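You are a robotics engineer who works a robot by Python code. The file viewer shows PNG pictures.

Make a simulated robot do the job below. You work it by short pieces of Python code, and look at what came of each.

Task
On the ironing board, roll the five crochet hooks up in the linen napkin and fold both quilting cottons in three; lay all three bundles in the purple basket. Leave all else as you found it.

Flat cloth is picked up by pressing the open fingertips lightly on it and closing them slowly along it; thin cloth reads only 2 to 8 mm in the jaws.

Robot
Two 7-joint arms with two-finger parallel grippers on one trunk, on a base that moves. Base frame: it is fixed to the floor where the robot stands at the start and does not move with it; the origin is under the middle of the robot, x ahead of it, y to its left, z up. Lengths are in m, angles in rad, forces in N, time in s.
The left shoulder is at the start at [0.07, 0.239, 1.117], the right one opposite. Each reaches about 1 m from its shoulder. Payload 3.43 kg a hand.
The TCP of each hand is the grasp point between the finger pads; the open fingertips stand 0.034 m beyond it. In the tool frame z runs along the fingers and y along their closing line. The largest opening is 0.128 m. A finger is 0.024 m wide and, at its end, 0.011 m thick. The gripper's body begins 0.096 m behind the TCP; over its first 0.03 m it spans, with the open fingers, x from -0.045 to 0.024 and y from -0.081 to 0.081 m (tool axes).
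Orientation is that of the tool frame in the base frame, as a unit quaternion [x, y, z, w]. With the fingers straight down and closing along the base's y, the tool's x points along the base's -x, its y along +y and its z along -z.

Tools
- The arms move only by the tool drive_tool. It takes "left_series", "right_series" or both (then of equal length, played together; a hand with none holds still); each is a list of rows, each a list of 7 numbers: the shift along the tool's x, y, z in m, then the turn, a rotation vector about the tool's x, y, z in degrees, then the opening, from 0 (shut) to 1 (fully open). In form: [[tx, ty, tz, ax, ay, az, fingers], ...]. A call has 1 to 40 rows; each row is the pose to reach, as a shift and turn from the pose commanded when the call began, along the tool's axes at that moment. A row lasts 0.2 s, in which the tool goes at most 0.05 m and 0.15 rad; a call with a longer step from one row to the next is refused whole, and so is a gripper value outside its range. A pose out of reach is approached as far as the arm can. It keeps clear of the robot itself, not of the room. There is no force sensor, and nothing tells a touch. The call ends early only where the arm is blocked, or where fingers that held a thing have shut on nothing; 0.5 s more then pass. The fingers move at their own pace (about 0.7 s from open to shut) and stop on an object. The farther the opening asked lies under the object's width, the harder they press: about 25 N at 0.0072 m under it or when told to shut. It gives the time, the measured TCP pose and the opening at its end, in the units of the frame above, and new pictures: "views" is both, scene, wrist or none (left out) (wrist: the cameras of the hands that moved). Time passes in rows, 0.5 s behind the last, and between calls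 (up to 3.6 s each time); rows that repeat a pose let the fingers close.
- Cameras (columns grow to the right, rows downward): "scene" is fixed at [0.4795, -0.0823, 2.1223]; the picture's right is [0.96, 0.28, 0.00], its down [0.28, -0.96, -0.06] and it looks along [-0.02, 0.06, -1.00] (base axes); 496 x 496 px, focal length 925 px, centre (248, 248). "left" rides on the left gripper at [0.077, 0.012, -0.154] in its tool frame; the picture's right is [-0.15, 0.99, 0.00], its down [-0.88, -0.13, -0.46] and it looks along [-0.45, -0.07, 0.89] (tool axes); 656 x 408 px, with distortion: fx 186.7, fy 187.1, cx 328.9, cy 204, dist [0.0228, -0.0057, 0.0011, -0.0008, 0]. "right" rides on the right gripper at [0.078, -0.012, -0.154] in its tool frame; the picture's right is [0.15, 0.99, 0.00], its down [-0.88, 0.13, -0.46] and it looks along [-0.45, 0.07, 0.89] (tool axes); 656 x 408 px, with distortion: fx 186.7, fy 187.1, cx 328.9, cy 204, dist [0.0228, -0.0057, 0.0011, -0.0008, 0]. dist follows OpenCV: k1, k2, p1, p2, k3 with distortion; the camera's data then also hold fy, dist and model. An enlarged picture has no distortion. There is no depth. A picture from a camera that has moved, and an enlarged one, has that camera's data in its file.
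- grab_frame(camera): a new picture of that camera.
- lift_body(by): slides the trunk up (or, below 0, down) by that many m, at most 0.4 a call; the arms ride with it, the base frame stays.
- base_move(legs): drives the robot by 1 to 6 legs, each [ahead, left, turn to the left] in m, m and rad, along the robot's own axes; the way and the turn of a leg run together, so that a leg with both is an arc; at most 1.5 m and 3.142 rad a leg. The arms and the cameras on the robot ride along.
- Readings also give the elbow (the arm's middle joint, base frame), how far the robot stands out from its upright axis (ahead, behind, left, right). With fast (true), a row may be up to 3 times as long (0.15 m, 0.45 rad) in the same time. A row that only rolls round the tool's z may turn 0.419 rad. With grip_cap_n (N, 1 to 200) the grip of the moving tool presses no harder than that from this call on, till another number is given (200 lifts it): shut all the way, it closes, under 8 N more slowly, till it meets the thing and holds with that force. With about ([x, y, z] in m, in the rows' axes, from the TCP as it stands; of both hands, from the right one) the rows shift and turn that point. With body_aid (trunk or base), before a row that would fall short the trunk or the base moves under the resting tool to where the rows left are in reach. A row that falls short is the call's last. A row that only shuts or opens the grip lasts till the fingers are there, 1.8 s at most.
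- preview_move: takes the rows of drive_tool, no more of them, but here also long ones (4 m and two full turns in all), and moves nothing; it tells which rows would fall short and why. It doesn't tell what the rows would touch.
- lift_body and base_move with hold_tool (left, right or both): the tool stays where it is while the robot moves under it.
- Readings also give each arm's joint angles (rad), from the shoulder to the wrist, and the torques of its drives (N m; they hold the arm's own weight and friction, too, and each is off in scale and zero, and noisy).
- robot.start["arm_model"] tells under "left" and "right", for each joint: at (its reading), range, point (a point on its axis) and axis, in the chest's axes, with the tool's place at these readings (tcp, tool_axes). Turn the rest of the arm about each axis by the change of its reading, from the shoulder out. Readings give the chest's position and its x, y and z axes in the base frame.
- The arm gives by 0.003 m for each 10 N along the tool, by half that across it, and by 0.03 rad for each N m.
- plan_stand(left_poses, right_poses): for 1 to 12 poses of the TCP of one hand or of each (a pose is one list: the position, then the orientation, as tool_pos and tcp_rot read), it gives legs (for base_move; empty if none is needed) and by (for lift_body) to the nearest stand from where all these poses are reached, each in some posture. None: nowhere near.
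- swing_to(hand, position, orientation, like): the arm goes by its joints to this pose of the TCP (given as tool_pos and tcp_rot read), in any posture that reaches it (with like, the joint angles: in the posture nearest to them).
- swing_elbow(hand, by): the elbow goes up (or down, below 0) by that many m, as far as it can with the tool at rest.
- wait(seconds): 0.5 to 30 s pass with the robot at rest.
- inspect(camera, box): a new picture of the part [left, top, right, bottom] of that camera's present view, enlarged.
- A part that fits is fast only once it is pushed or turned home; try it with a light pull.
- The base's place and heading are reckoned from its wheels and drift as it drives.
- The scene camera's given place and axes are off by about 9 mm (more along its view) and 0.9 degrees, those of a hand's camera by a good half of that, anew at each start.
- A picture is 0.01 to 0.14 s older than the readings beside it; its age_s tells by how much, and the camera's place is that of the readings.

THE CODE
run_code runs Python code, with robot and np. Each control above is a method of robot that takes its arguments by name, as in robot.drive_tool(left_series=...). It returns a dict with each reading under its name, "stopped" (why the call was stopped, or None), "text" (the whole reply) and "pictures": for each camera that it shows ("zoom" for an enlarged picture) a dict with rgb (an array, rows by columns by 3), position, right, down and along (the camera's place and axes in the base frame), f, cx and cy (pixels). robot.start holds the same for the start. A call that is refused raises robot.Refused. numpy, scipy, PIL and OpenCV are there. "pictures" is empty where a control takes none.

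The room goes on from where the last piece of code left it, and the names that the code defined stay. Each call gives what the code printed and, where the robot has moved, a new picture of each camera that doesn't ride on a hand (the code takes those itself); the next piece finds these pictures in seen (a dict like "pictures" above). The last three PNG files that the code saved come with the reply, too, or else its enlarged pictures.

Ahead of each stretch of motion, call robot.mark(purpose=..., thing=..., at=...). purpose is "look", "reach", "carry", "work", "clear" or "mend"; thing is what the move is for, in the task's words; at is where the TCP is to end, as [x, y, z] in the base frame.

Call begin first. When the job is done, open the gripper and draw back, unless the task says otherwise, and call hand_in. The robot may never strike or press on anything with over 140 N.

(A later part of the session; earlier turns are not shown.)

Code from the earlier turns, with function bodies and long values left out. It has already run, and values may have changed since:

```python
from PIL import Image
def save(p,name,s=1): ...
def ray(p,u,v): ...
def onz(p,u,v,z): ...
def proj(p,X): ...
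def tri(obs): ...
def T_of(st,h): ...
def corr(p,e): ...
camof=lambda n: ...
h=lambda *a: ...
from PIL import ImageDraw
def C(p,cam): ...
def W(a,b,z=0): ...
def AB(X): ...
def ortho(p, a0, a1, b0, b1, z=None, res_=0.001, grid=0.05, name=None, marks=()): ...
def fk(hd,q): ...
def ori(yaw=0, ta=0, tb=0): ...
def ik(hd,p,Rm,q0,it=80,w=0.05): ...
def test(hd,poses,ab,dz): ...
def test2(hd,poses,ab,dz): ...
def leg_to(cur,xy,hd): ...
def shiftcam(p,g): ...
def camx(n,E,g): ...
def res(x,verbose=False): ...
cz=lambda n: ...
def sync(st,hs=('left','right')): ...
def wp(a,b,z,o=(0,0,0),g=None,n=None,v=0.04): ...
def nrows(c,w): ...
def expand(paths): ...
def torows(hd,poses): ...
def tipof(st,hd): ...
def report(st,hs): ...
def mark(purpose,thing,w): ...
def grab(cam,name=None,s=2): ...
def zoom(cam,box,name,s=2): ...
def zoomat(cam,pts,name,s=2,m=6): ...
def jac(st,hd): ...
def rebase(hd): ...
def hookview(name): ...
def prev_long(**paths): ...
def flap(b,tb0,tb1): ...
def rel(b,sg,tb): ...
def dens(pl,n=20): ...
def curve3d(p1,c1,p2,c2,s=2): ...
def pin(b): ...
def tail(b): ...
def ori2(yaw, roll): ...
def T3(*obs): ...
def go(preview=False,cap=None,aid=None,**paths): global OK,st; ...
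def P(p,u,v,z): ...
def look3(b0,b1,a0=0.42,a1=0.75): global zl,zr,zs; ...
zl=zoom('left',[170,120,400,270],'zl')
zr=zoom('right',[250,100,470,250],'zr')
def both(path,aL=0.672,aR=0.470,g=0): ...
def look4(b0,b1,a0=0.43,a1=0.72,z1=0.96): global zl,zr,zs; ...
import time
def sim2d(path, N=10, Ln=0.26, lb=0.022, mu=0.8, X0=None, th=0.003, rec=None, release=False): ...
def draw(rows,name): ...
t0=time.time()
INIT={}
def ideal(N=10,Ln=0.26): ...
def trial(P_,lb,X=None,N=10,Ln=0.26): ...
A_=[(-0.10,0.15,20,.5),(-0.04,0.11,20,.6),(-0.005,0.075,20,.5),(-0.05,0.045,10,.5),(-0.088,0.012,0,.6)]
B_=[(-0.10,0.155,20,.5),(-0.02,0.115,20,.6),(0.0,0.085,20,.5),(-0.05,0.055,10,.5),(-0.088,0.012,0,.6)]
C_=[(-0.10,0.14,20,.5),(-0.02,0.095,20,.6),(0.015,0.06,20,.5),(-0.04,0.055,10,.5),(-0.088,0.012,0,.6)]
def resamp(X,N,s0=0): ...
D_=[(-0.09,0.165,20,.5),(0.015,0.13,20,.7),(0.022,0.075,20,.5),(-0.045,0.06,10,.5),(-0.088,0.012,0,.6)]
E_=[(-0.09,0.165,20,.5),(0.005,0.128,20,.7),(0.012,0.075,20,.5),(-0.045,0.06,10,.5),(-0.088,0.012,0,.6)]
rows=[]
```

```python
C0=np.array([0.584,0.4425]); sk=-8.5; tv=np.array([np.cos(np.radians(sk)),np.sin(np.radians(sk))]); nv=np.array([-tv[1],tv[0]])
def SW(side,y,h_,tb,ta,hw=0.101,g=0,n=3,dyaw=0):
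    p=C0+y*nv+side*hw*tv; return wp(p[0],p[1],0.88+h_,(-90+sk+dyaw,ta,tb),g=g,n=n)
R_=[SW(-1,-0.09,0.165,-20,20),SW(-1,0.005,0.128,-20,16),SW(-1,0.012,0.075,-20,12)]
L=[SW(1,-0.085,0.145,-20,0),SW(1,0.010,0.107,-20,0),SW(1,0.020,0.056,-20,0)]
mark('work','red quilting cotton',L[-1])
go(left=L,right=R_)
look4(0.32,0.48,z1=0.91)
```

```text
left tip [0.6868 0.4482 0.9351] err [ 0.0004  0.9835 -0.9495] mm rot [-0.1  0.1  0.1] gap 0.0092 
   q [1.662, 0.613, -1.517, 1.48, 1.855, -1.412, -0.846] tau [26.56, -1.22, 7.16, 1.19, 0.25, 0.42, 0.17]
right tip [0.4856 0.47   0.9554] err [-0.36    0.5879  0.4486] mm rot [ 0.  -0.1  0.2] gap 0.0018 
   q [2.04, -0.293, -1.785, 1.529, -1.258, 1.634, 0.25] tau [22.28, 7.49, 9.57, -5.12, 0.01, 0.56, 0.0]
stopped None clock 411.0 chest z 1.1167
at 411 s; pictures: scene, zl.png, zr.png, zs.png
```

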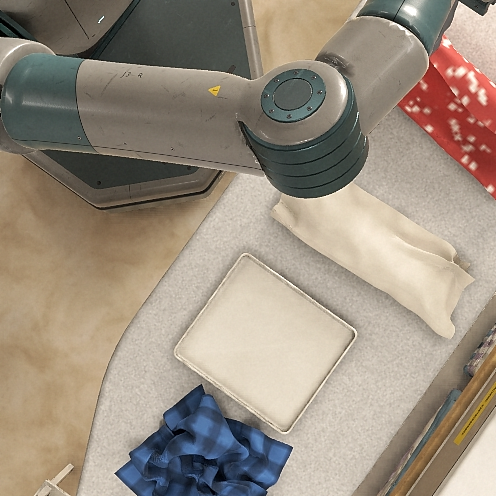

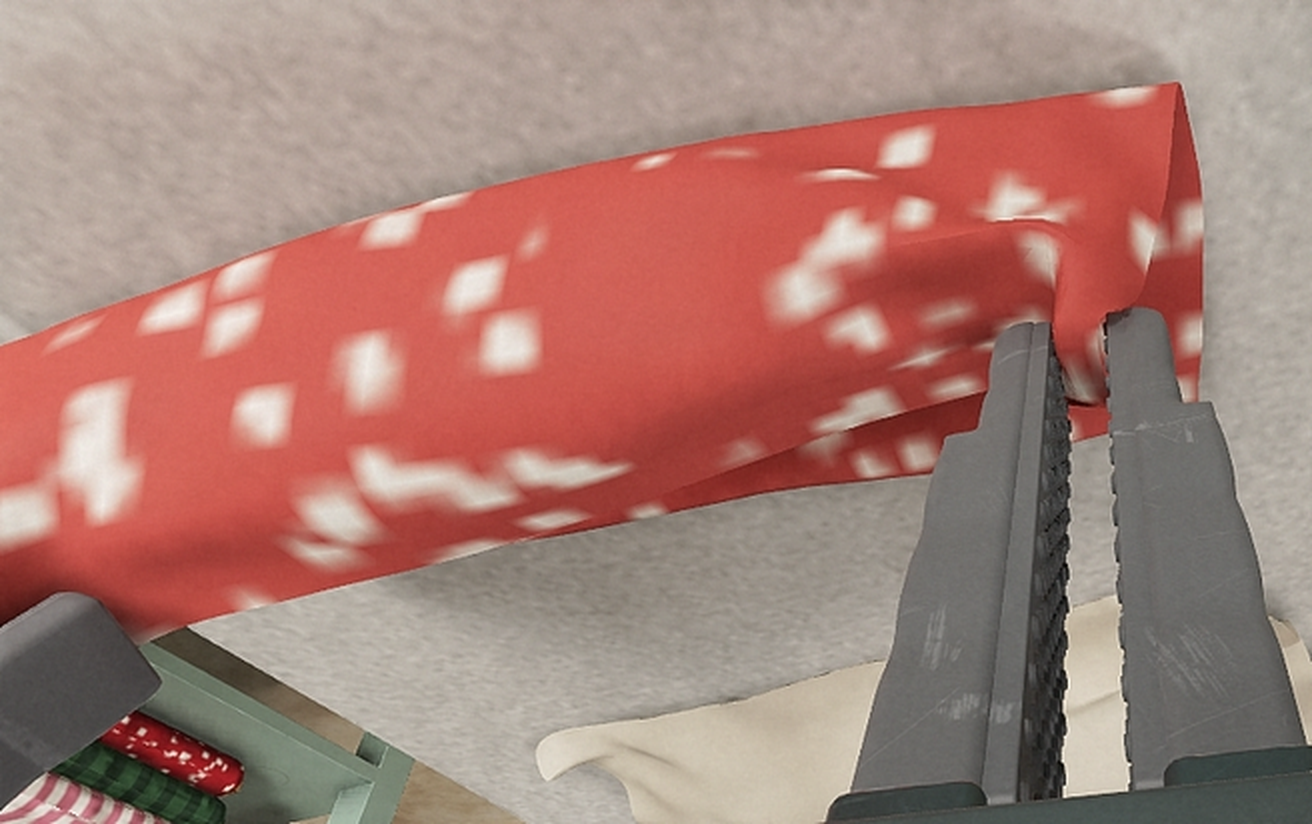

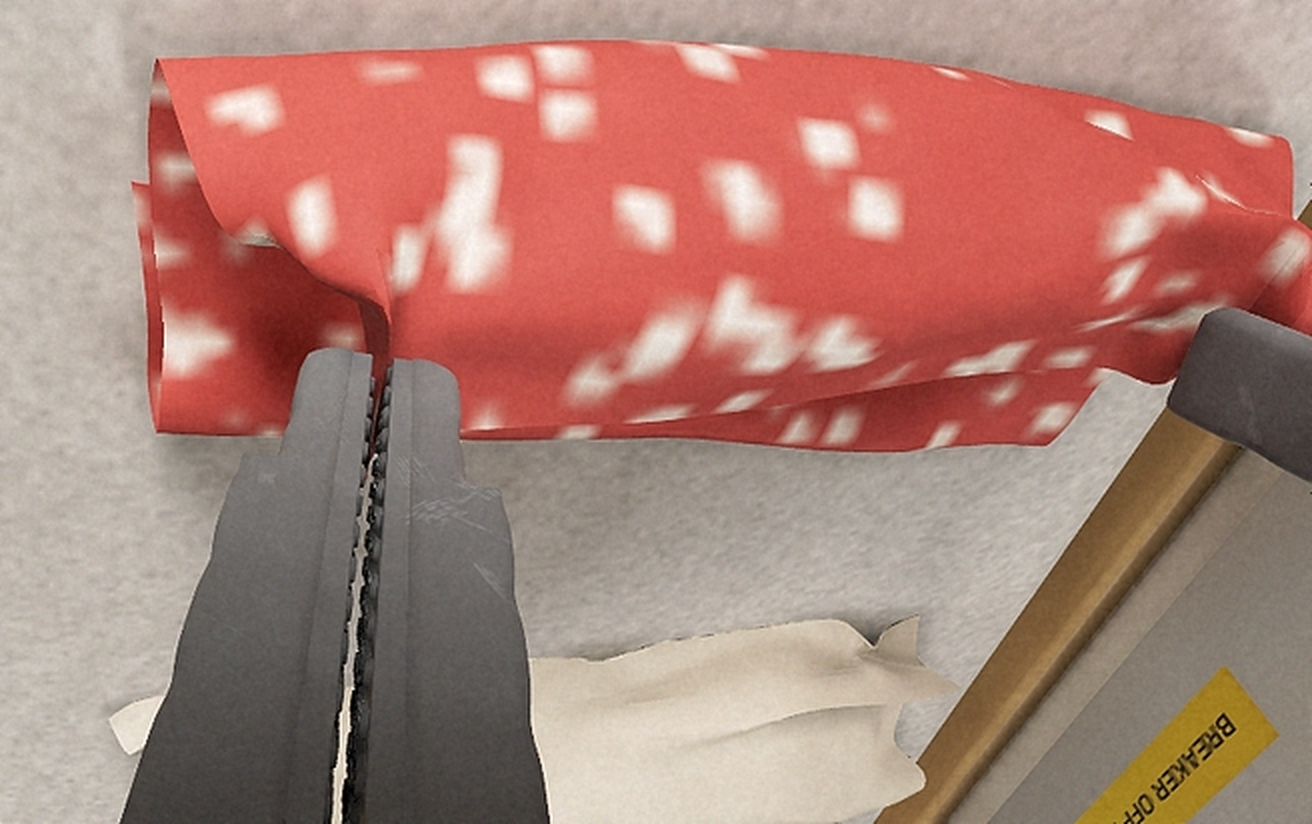

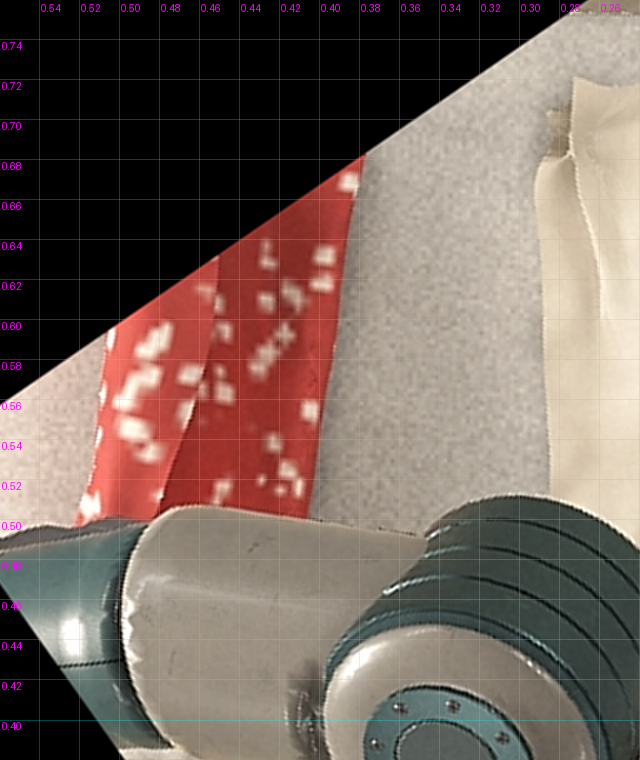

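```python
def Y(p): return round(float((np.array(p[:2])-C0)@nv),4)
q=P(zr,133,182,0.8795); print('NL',q,Y(q))
for z in (0.88,0.89,0.90,0.91):
    q=P(zr,158,432,z); q2=P(zr,1047,446,z); print(z,q,Y(q),q2,Y(q2))
for p,q in [((918,455),(945,437)),((872,465),(843,428))][:0]+[((1190,335),(1055,418)),((1180,83),(1288,140)),((1125,96),(1250,137)),((905,147),(1108,124)),((390,228),(708,62)),((172,310),(505,77))]:
    r=T3((zl,*p),(zr,*q)); print(r,Y(r[0]))
zs=zoomat('scene',[(0.50,0.37,0.88),(0.50,0.5,0.88),(0.68,0.37,0.88)],'zs',m=2)
# dots on the first crease, seen by scene and right/left cameras
```

```text
NL [0.4501 0.4691 0.8795] 0.0065
0.88 [0.4499 0.4005 0.88  ] -0.0614 [0.7108 0.368  0.88  ] -0.0549
0.89 [0.4501 0.4099 0.89  ] -0.052 [0.6993 0.3788 0.89  ] -0.046
0.9 [0.4503 0.4192 0.9   ] -0.0428 [0.6877 0.3896 0.9   ] -0.037
0.91 [0.4505 0.4285 0.91  ] -0.0336 [0.6761 0.4004 0.91  ] -0.028
(array([0.7077, 0.3852, 0.8753]), [0.0071, 0.0071]) -0.0384
(array([0.7202, 0.4728, 0.8843]), [0.0002, 0.0002]) 0.0501
(array([0.7086, 0.4739, 0.8844]), [0.0001, 0.0001]) 0.0495
(array([0.6625, 0.4811, 0.8896]), [0.0002, 0.0002]) 0.0498
(array([0.5597, 0.501 , 0.8956]), [0.0002, 0.0002]) 0.0543
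(array([0.5165, 0.5041, 0.9061]), [0.0, 0.0]) 0.0509
at 411 s; pictures: zs.png
```

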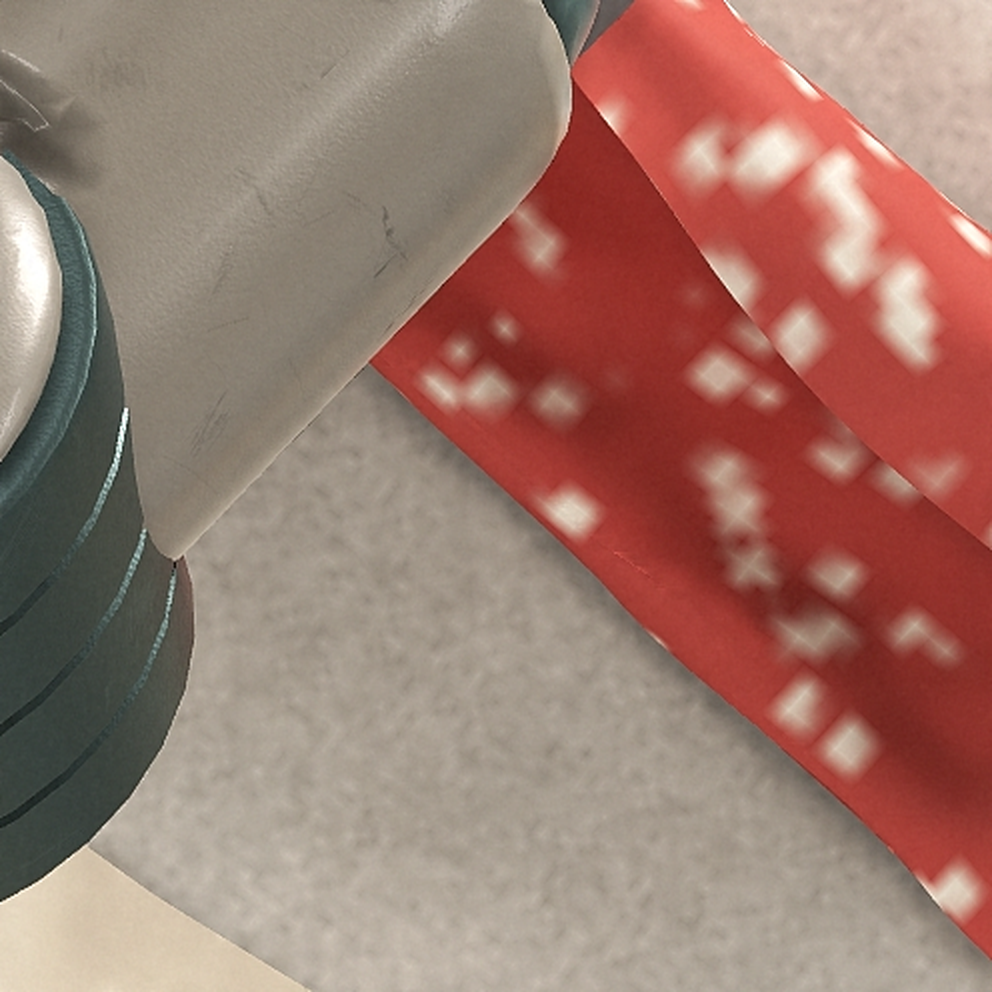

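```python
ST={}
rows=[]
for N in (9,8):
  for lb,dz in ((0.022,0.012),(0.03,0.012),(0.022,0.022),(0.03,0.022),(0.038,0.015)):
    ds=0.262/N
    X0=np.c_[np.r_[0.495,np.full(N,0.52)],np.r_[0.27,0.262-ds*np.arange(N)]+dz]
    pa=[(0.495,0.27,10,0),(0.495,0.27,10,.4),(0.47,0.232,12,.6),(0.40,0.208,15,.6),(0.325,0.182,18,.6),(0.305,0.155,20,.6),(0.305,0.155,20,.3),(0.37,0.165,20,.6),(0.463,0.128,20,.6),(0.47,0.075,20,.6),(0.47,0.075,20,.3)]
    o=sim2d([(y,z+dz,a,T) for y,z,a,T in pa],N=N,Ln=0.262,lb=lb,X0=X0); ST[N,lb,dz]=o[-1]
    print(N,lb,dz,'free',o[5][-1,0].round(3),o[-1][-1,0].round(3),np.round(o[-1][:,0]-0.459,3),np.round(o[-1][:,1],3))
```

```text
9 0.022 0.012 free 0.459 0.459 [ 0.011  0.021  0.016 -0.    -0.029 -0.058 -0.087 -0.058 -0.029  0.   ] [ 0.087  0.06   0.031  0.007  0.002  0.003 -0.     0.     0.    -0.   ]
9 0.03 0.012 free 0.464 0.464 [ 0.011  0.027  0.021  0.001 -0.028 -0.056 -0.082 -0.053 -0.024  0.005] [0.087 0.063 0.034 0.013 0.008 0.013 0.    0.    0.    0.   ]
9 0.022 0.022 free 0.447 0.447 [ 0.011  0.026  0.034  0.035  0.01  -0.018 -0.045 -0.07  -0.041 -0.012] [ 0.097  0.072  0.044  0.015  0.     0.003  0.015  0.     0.    -0.   ]
9 0.03 0.022 free 0.452 0.452 [ 0.011  0.03   0.038  0.036  0.013 -0.016 -0.042 -0.065 -0.036 -0.007] [ 0.097  0.075  0.047  0.018  0.     0.004  0.017  0.    -0.     0.   ]
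9 0.038 0.015 free 0.466 0.466 [ 0.011  0.032  0.028  0.005 -0.024 -0.053 -0.077 -0.051 -0.022  0.007] [ 0.09   0.07   0.041  0.023  0.024  0.03   0.014  0.    -0.     0.   ]
8 0.022 0.012 free 0.459 0.459 [ 0.011  0.026  0.026  0.003 -0.03  -0.05  -0.065 -0.032  0.   ] [ 0.087  0.058  0.025  0.002  0.003  0.029 -0.    -0.     0.   ]
8 0.03 0.012 free 0.464 0.464 [ 0.011  0.033  0.041  0.028 -0.005 -0.034 -0.06  -0.027  0.005] [ 0.087  0.063  0.031  0.001  0.003  0.019  0.     0.    -0.   ]
8 0.022 0.022 free 0.448 0.448 [ 0.011  0.024  0.028  0.022 -0.011 -0.044 -0.077 -0.044 -0.011] [0.097 0.067 0.034 0.002 0.002 0.003 0.    0.    0.   ]
8 0.03 0.022 free 0.452 0.452 [ 0.011  0.031  0.035  0.022 -0.01  -0.041 -0.072 -0.04  -0.007] [0.097 0.071 0.038 0.008 0.003 0.011 0.    0.    0.   ]
8 0.038 0.015 free 0.467 0.467 [ 0.011  0.034  0.027 -0.003 -0.035 -0.068 -0.058 -0.025  0.008] [0.09  0.067 0.035 0.022 0.031 0.031 0.    0.    0.   ]
at 411 s; pictures: none, as the robot has not moved
```

```python
def ideal(N,Ln=0.262):
    s=np.arange(N,-1,-1)*Ln/N; T=Ln/3
    return np.where(s<T,-s,np.where(s<2*T,-2*T+s,2*T-s))
def trial2(P_,key,dz,show=False):
    N,lb,_=key; X=ST[key].copy(); X[:,0]-=X[-1,0]-0.006
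    o=sim2d([(X[0,0],X[0,1],20,0)]+[(y,z+dz,a,T) for y,z,a,T in P_]+[(None,None,None,0.5)],lb=lb,X0=X,N=N,Ln=0.262)
    e=o[-1][:,0]-ideal(N); return o,np.std(e),np.ptp(o[-1][:,0])
F_=[(-0.03,0.125,20,.5),(-0.115,0.135,20,.7),(-0.115,0.12,20,.3),(-0.012,0.10,20,.7),(0.005,0.055,20,.5),(-0.04,0.04,10,.5),(-0.082,0.0,0,.5)]
G_=[(-0.03,0.125,20,.5),(-0.115,0.135,20,.7),(-0.115,0.12,20,.3),(0.0,0.108,20,.7),(0.012,0.058,20,.5),(-0.04,0.04,10,.5),(-0.082,0.0,0,.5)]
rows=[]
for P_ in (F_,G_):
  for key in [(9,0.022,0.022),(9,0.03,0.022),(8,0.03,0.012)]:
    for dz in (0.014,0.022):
        o,e,w=trial2(P_,key,dz); print(key,dz,round(e,4),round(w,3),np.round(o[-1][:,0],3))
        if P_ is F_: rows.append([o[i] for i in (1,2,3,4,5,7)])
draw(rows,'a.png')
```

```text
(9, 0.022, 0.022) 0.014 0.0006 0.087 [-0.08  -0.051 -0.022  0.006 -0.023 -0.052 -0.081 -0.052 -0.023  0.006]
(9, 0.022, 0.022) 0.022 0.0003 0.087 [-0.082 -0.053 -0.024  0.005 -0.024 -0.053 -0.082 -0.053 -0.024  0.005]
(9, 0.03, 0.022) 0.014 0.0019 0.087 [-0.08  -0.053 -0.024  0.001 -0.027 -0.055 -0.081 -0.052 -0.023  0.006]
(9, 0.03, 0.022) 0.022 0.0015 0.087 [-0.08  -0.052 -0.023  0.003 -0.026 -0.054 -0.081 -0.052 -0.023  0.006]
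(8, 0.03, 0.012) 0.014 0.0097 0.098 [-0.08  -0.056 -0.024 -0.027 -0.06  -0.092 -0.06  -0.027  0.006]
(8, 0.03, 0.012) 0.022 0.0099 0.098 [-0.079 -0.054 -0.023 -0.027 -0.06  -0.092 -0.06  -0.027  0.006]
(9, 0.022, 0.022) 0.014 0.0006 0.087 [-0.08  -0.051 -0.022  0.006 -0.023 -0.052 -0.081 -0.052 -0.023  0.006]
(9, 0.022, 0.022) 0.022 0.0001 0.087 [-0.082 -0.053 -0.024  0.005 -0.024 -0.053 -0.082 -0.053 -0.024  0.005]
(9, 0.03, 0.022) 0.014 0.0017 0.087 [-0.08  -0.053 -0.024  0.002 -0.027 -0.055 -0.081 -0.052 -0.023  0.006]
(9, 0.03, 0.022) 0.022 0.0015 0.087 [-0.08  -0.052 -0.023  0.003 -0.026 -0.054 -0.081 -0.052 -0.023  0.006]
(8, 0.03, 0.012) 0.014 0.0097 0.098 [-0.081 -0.056 -0.025 -0.027 -0.06  -0.092 -0.059 -0.027  0.006]
(8, 0.03, 0.012) 0.022 0.0099 0.098 [-0.079 -0.054 -0.023 -0.027 -0.06  -0.092 -0.059 -0.027  0.006]
at 411 s; pictures: a.png
```

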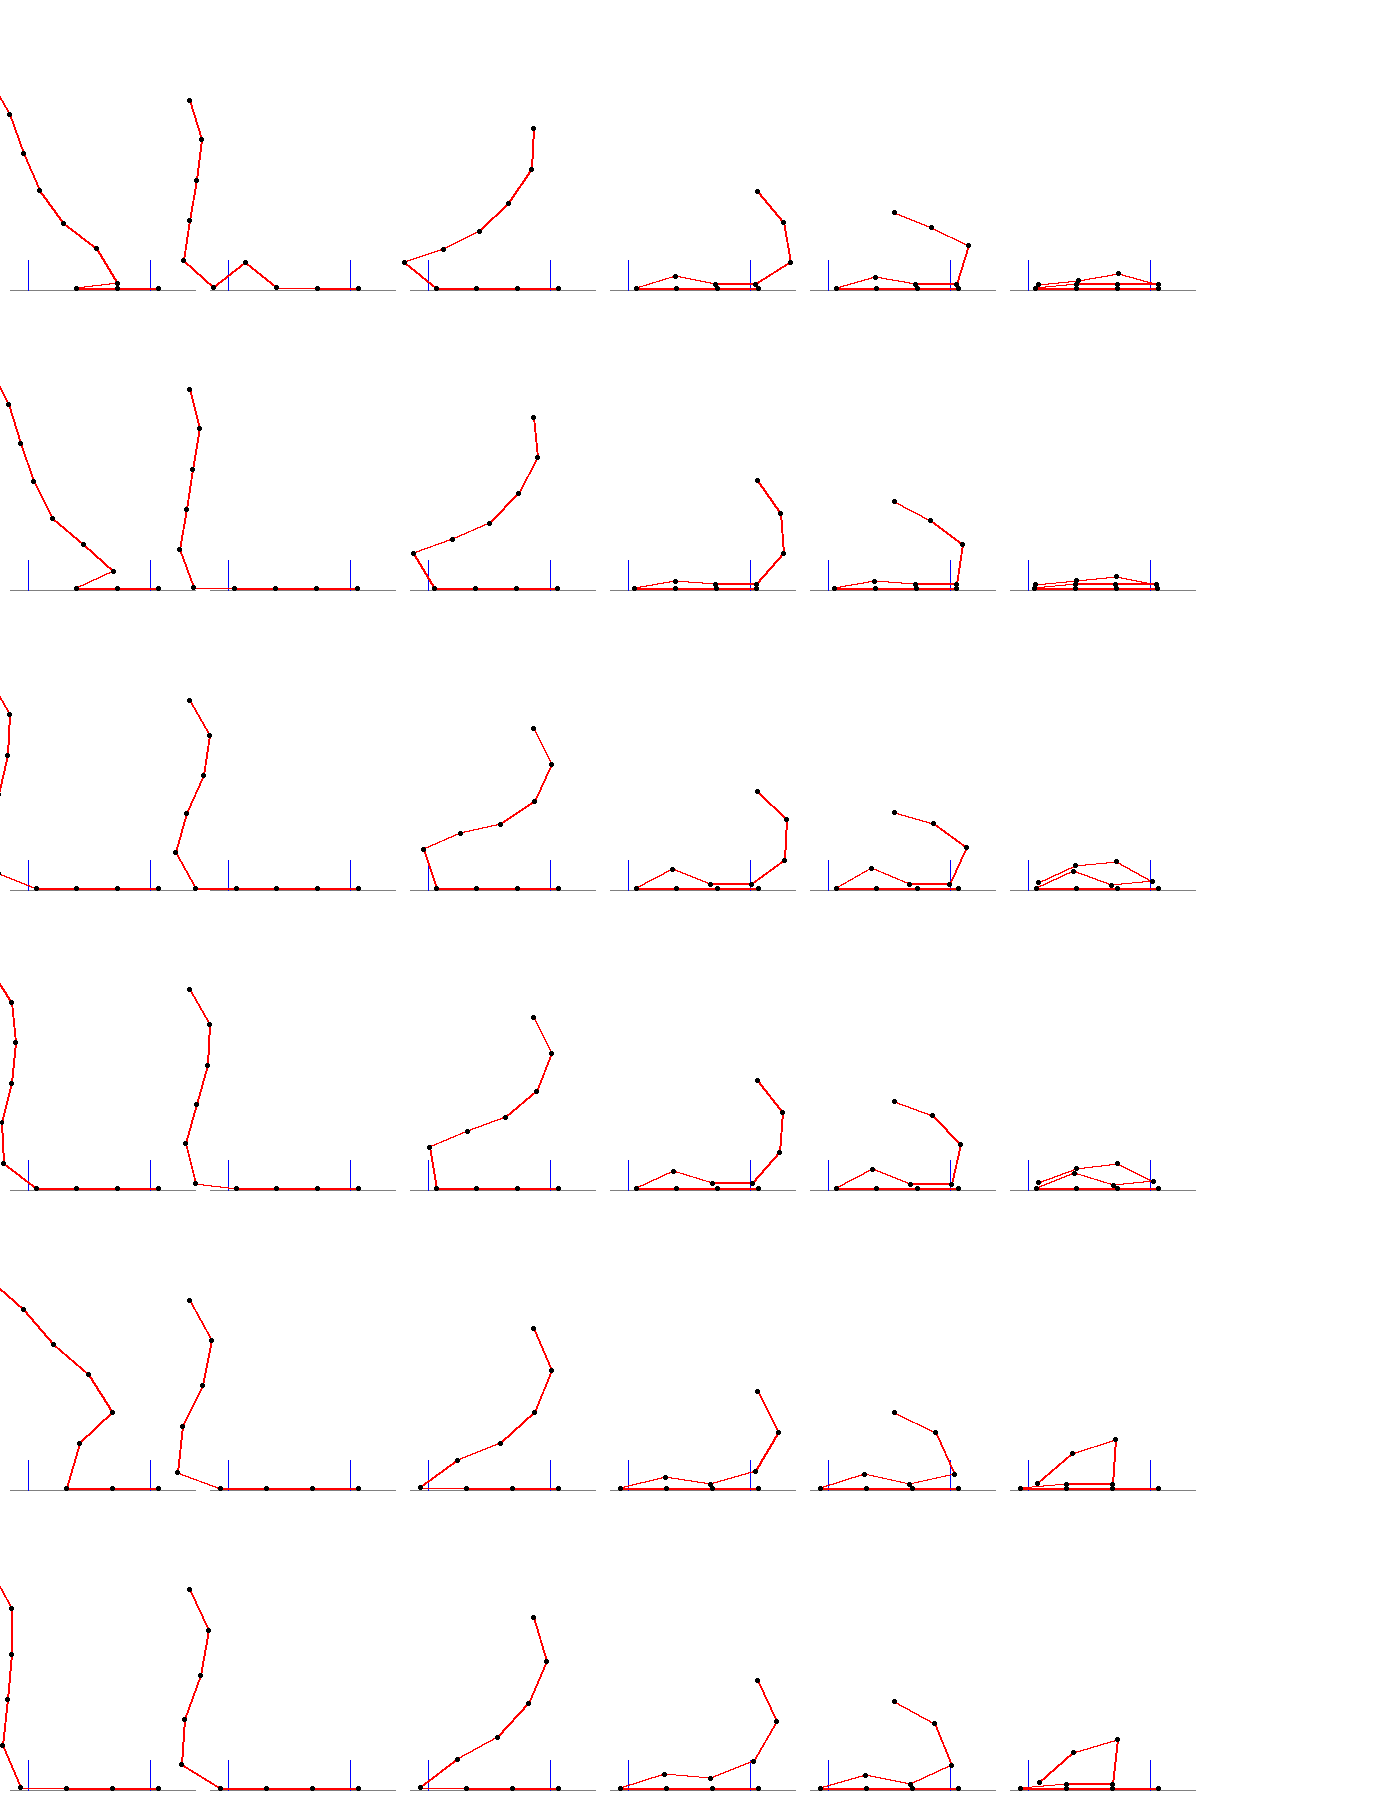

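```python
R_=[SW(-1,-0.03,0.13,-20,16),SW(-1,-0.12,0.148,-20,20),SW(-1,-0.115,0.12,-20,20,n=2),SW(-1,-0.012,0.10,-20,16)]
L=[SW(1,-0.027,0.11,-20,0),SW(1,-0.118,0.128,-20,0),SW(1,-0.112,0.10,-20,0,n=2),SW(1,-0.010,0.080,-20,0)]
mark('mend','red quilting cotton',L[-1])
go(left=L,right=R_)
look4(0.32,0.48,z1=0.93)
```

```text
left tip [0.6821 0.4185 0.9592] err [-0.2697  0.8446 -0.7495] mm rot [0. 0. 0.] gap 0.0092 
   q [1.696, 0.564, -1.503, 1.478, 1.869, -1.431, -0.789] tau [27.26, -1.03, 7.46, 1.52, 0.41, 0.31, -0.04]
right tip [0.482  0.4456 0.9798] err [-0.4055 -0.0772 -0.2119] mm rot [ 0.2 -0.1  0.2] gap 0.0018 
   q [2.098, -0.234, -1.758, 1.649, -1.283, 1.639, 0.3] tau [21.68, 6.75, 9.55, -5.29, 0.04, 0.71, 0.1]
stopped None clock 414.1 chest z 1.1149
at 414 s; pictures: scene, zl.png, zr.png, zs.png
```

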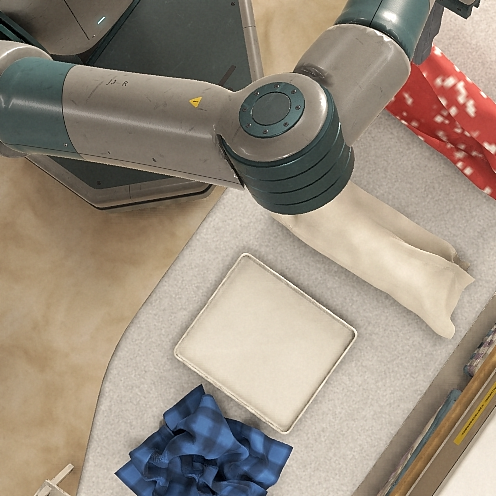

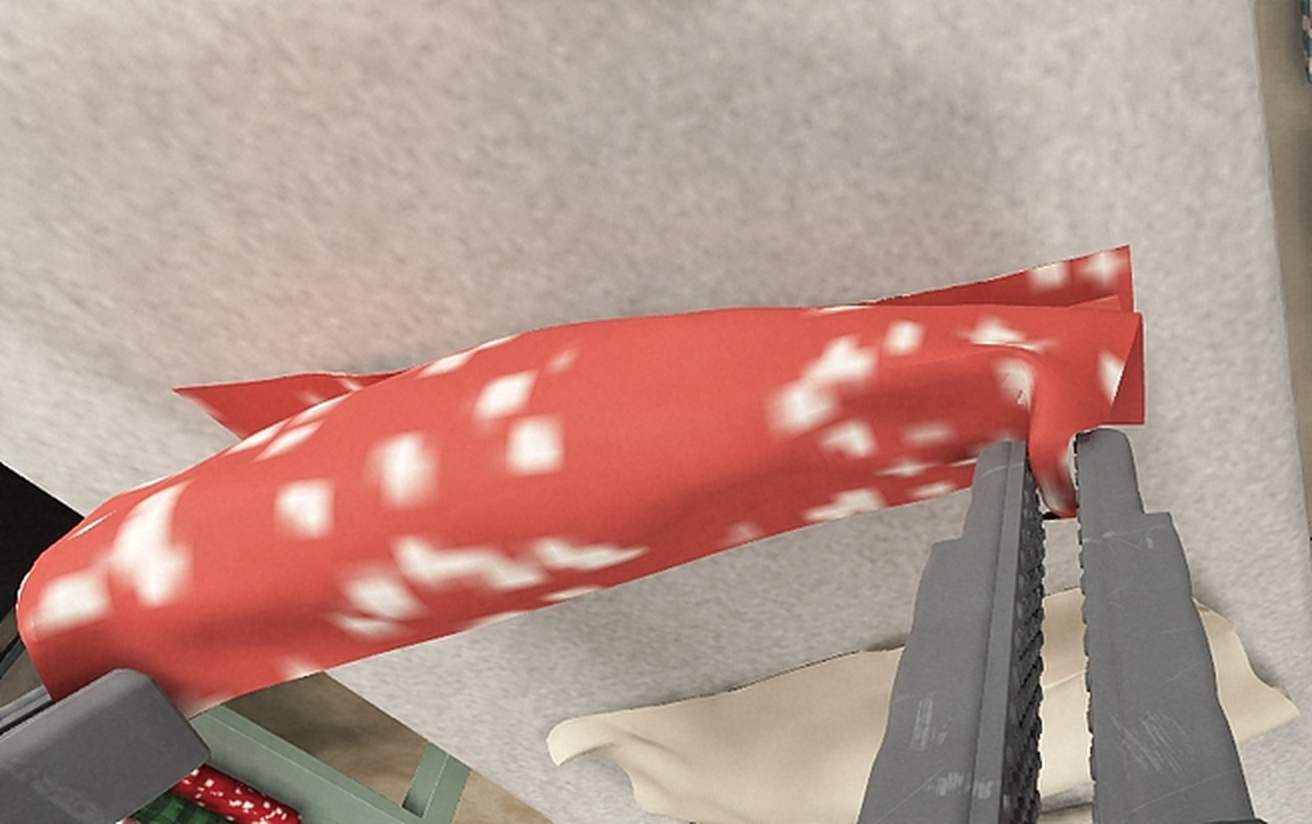

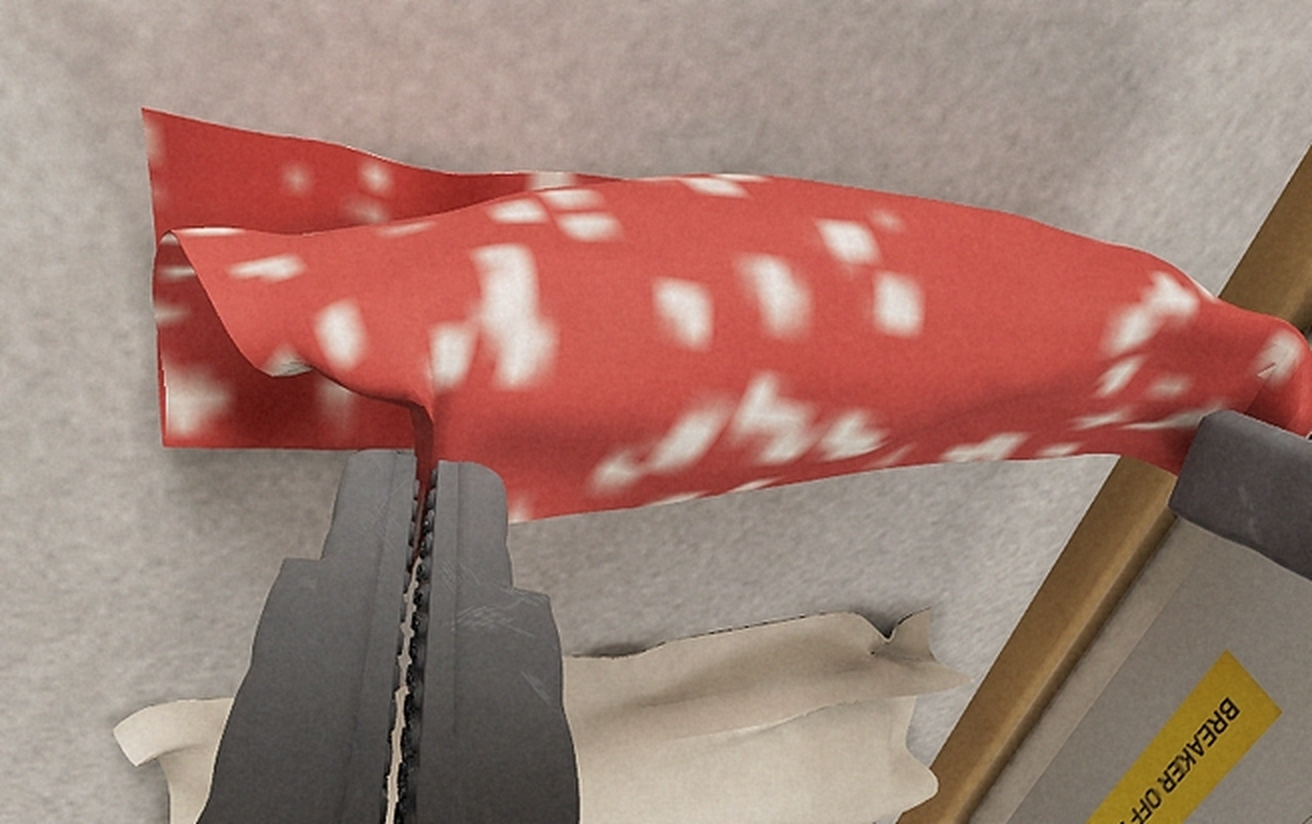

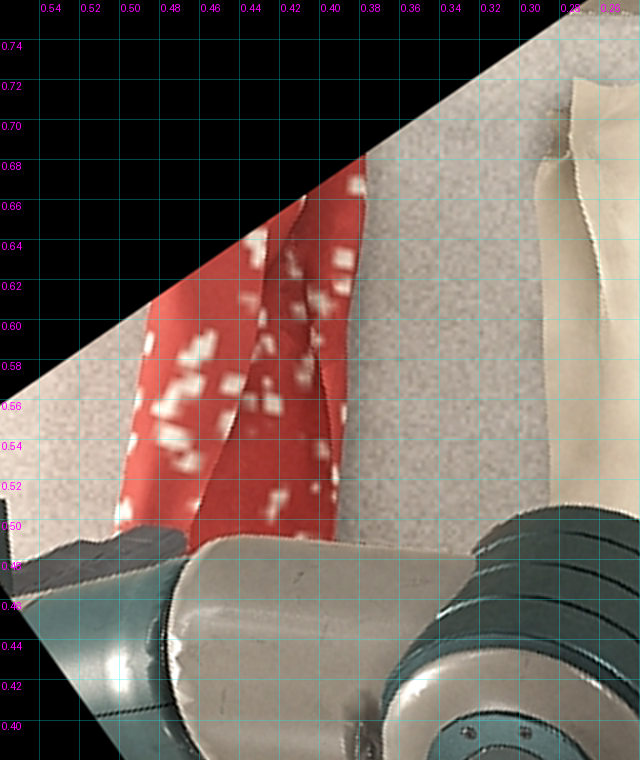

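```python
q=P(zr,142,108,0.8795); print('NL',q,Y(q)); q=P(zl,1130,245,0.8795); print('FL',q,Y(q))
for z in (0.88,0.89,0.90):
    q=P(zr,163,446,z); q2=P(zl,1145,424,z); q3=P(zl,1118,297,z); print(z,q,Y(q),q2,Y(q2),q3,Y(q3))
zs=zoomat('scene',[(0.50,0.37,0.88),(0.50,0.5,0.88),(0.68,0.37,0.88)],'zs',m=2)
zl=zoomat('left',[(0.62,0.34,0.88),(0.62,0.45,0.88),(0.73,0.34,0.88),(0.73,0.45,0.88)],'zl',m=2)
```

```text
NL [0.45   0.4686 0.8795] 0.006
FL [0.713  0.4232 0.8795] -0.0
0.88 [0.4482 0.3858 0.88  ] -0.0761 [0.7041 0.3603 0.88  ] -0.0635 [0.7063 0.4089 0.88  ] -0.0152
0.89 [0.4478 0.3939 0.89  ] -0.0682 [0.7042 0.3691 0.89  ] -0.0548 [0.7063 0.4155 0.89  ] -0.0086
0.9 [0.4474 0.402  0.9   ] -0.0602 [0.7043 0.3779 0.9   ] -0.0461 [0.7063 0.4222 0.9   ] -0.002
at 414 s; pictures: zs.png, zl.png
```

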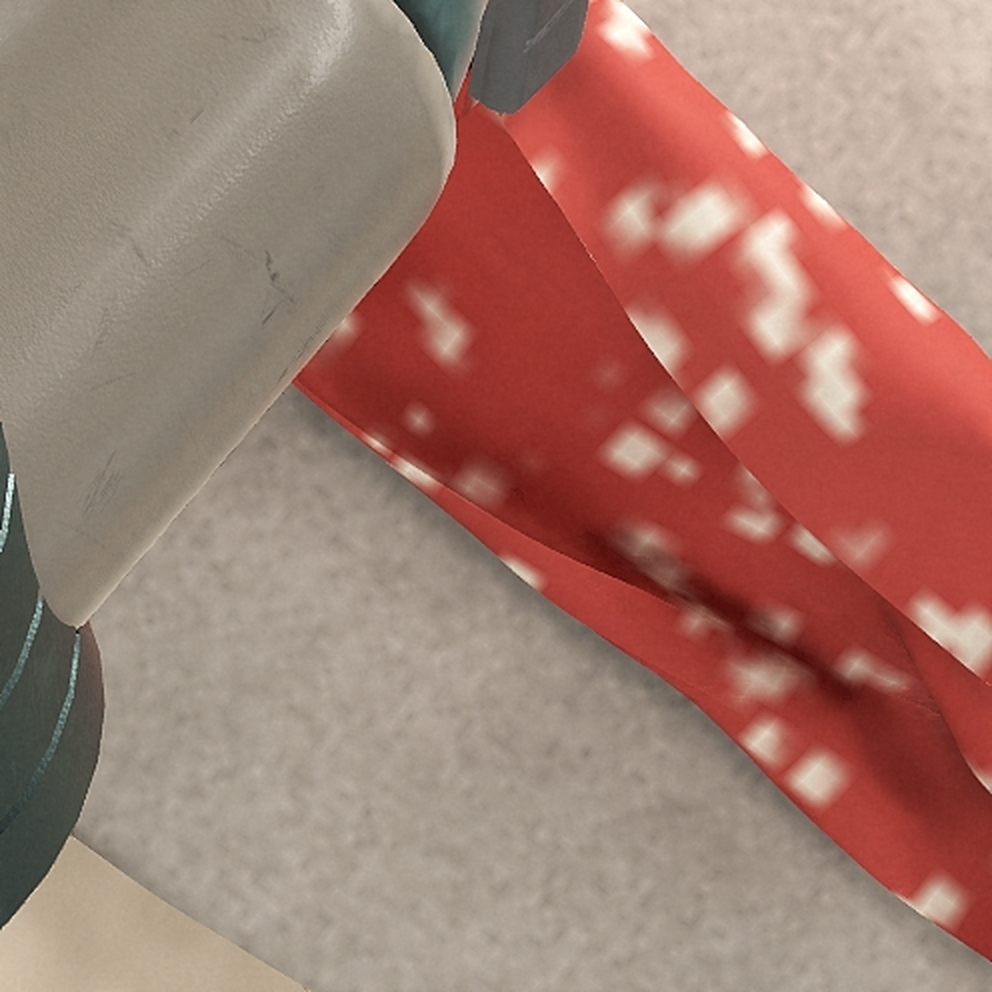

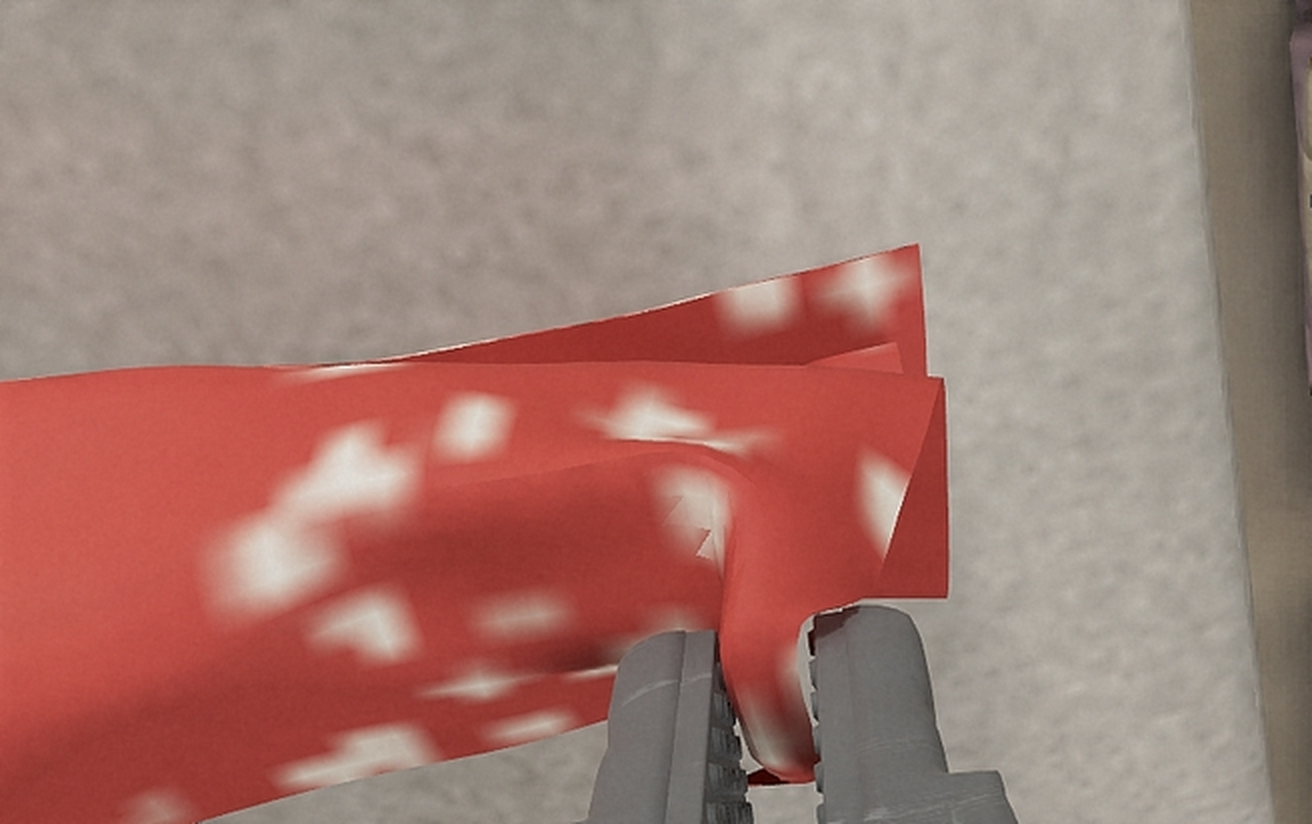

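```python
def HW(side,b,h_,tb,ta,n=3,g=0,ac=0.571,hw=0.1005):
    return wp(ac+side*hw,b,0.88+h_,(-90,ta,tb),g=g,n=n)
pth=[(0.47,0.20,-15,22,3),(0.475,0.262,-10,28,3),(0.475,0.262,-10,28,1)]
R_=[HW(-1,b,h_,tb,ta,n) for b,h_,tb,ta,n in pth]; L=[HW(1,b,h_-0.026,tb,0,n) for b,h_,tb,ta,n in pth]
go(left=L,right=R_)
zl=zoom('left',[170,120,400,270],'zl'); zr=zoom('right',[250,100,470,250],'zr')
```

```text
left tip [0.6717 0.4764 1.115 ] err [ 0.216   1.3856 -0.9835] mm rot [ 0.   0.1 -0.1] gap 0.0092 
   q [1.963, 0.515, -1.513, 1.306, 1.96, -1.763, -0.693] tau [26.5, -3.2, 6.07, 0.04, 0.29, 0.24, 0.17]
right tip [0.4706 0.4762 1.1423] err [0.0519 1.2401 0.2359] mm rot [-0.2  0.   0. ] gap 0.0018 
   q [2.323, -0.169, -1.543, 1.635, -1.288, 1.689, 0.148] tau [19.92, 9.58, 9.24, -6.53, -0.28, 0.41, 0.16]
stopped None clock 416.2 chest z 1.1176
at 418 s; pictures: scene, zl.png, zr.png
```

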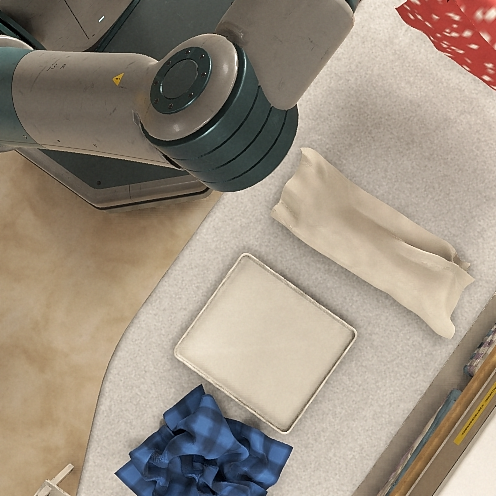

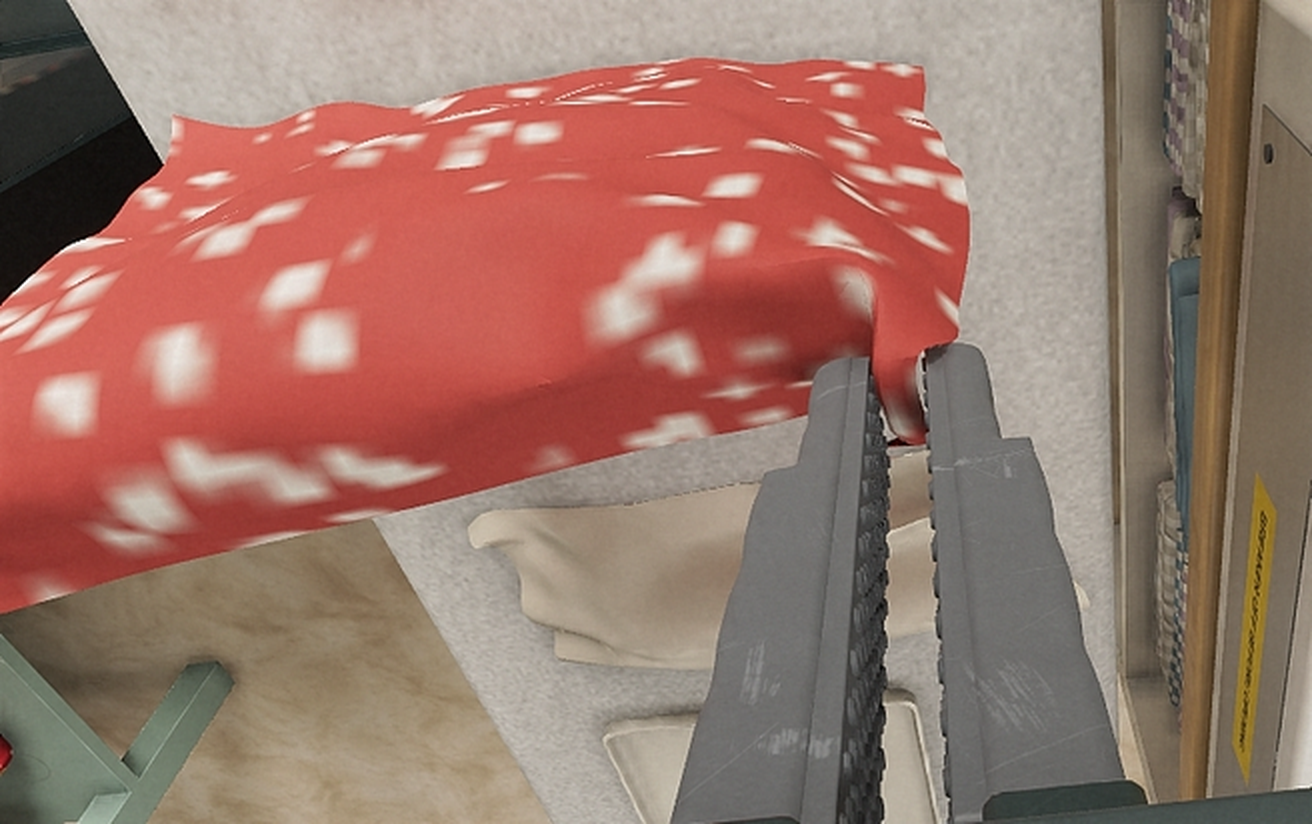

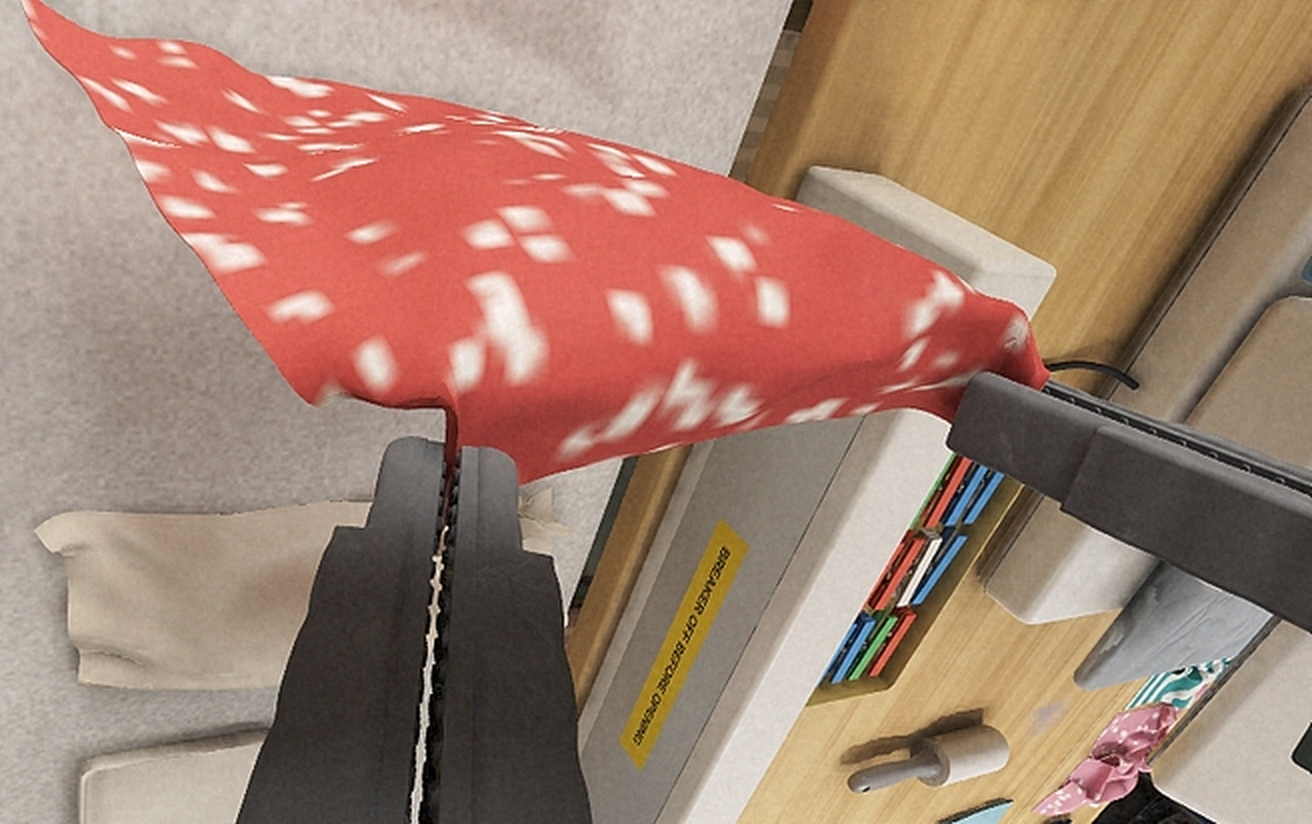

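```python
pth=[(0.45,0.228,-12,26,3),(0.385,0.205,-15,24,3),(0.31,0.18,-18,22,3),(0.285,0.15,-20,20,2),(0.295,0.115,-20,20,2)]
R_=[HW(-1,b,h_,tb,ta,n) for b,h_,tb,ta,n in pth]; L=[HW(1,b,h_-0.026,tb,0,n) for b,h_,tb,ta,n in pth]
mark('work','red quilting cotton',L[-1])
go(left=L,right=R_)
look4(0.29,0.48,a0=0.41,z1=0.95)
```

```text
left tip [0.6719 0.2957 0.9685] err [ 0.5237  0.6947 -0.5495] mm rot [-0.   0.2 -0.2] gap 0.0092 
   q [1.733, 0.344, -1.536, 1.417, 1.871, -1.372, -0.492] tau [28.0, -0.98, 6.59, 0.31, 0.31, 0.33, 0.04]
right tip [0.471  0.2963 0.995 ] err [ 0.464   1.2496 -0.0228] mm rot [ 0.  -0.   0.3] gap 0.0018 
   q [2.133, 0.096, -1.744, 2.103, -1.36, 1.642, 0.269] tau [21.69, 2.74, 9.58, -5.19, -0.08, 0.77, 0.01]
stopped None clock 422.2 chest z 1.1159
at 422 s; pictures: scene, zl.png, zr.png, zs.png
```

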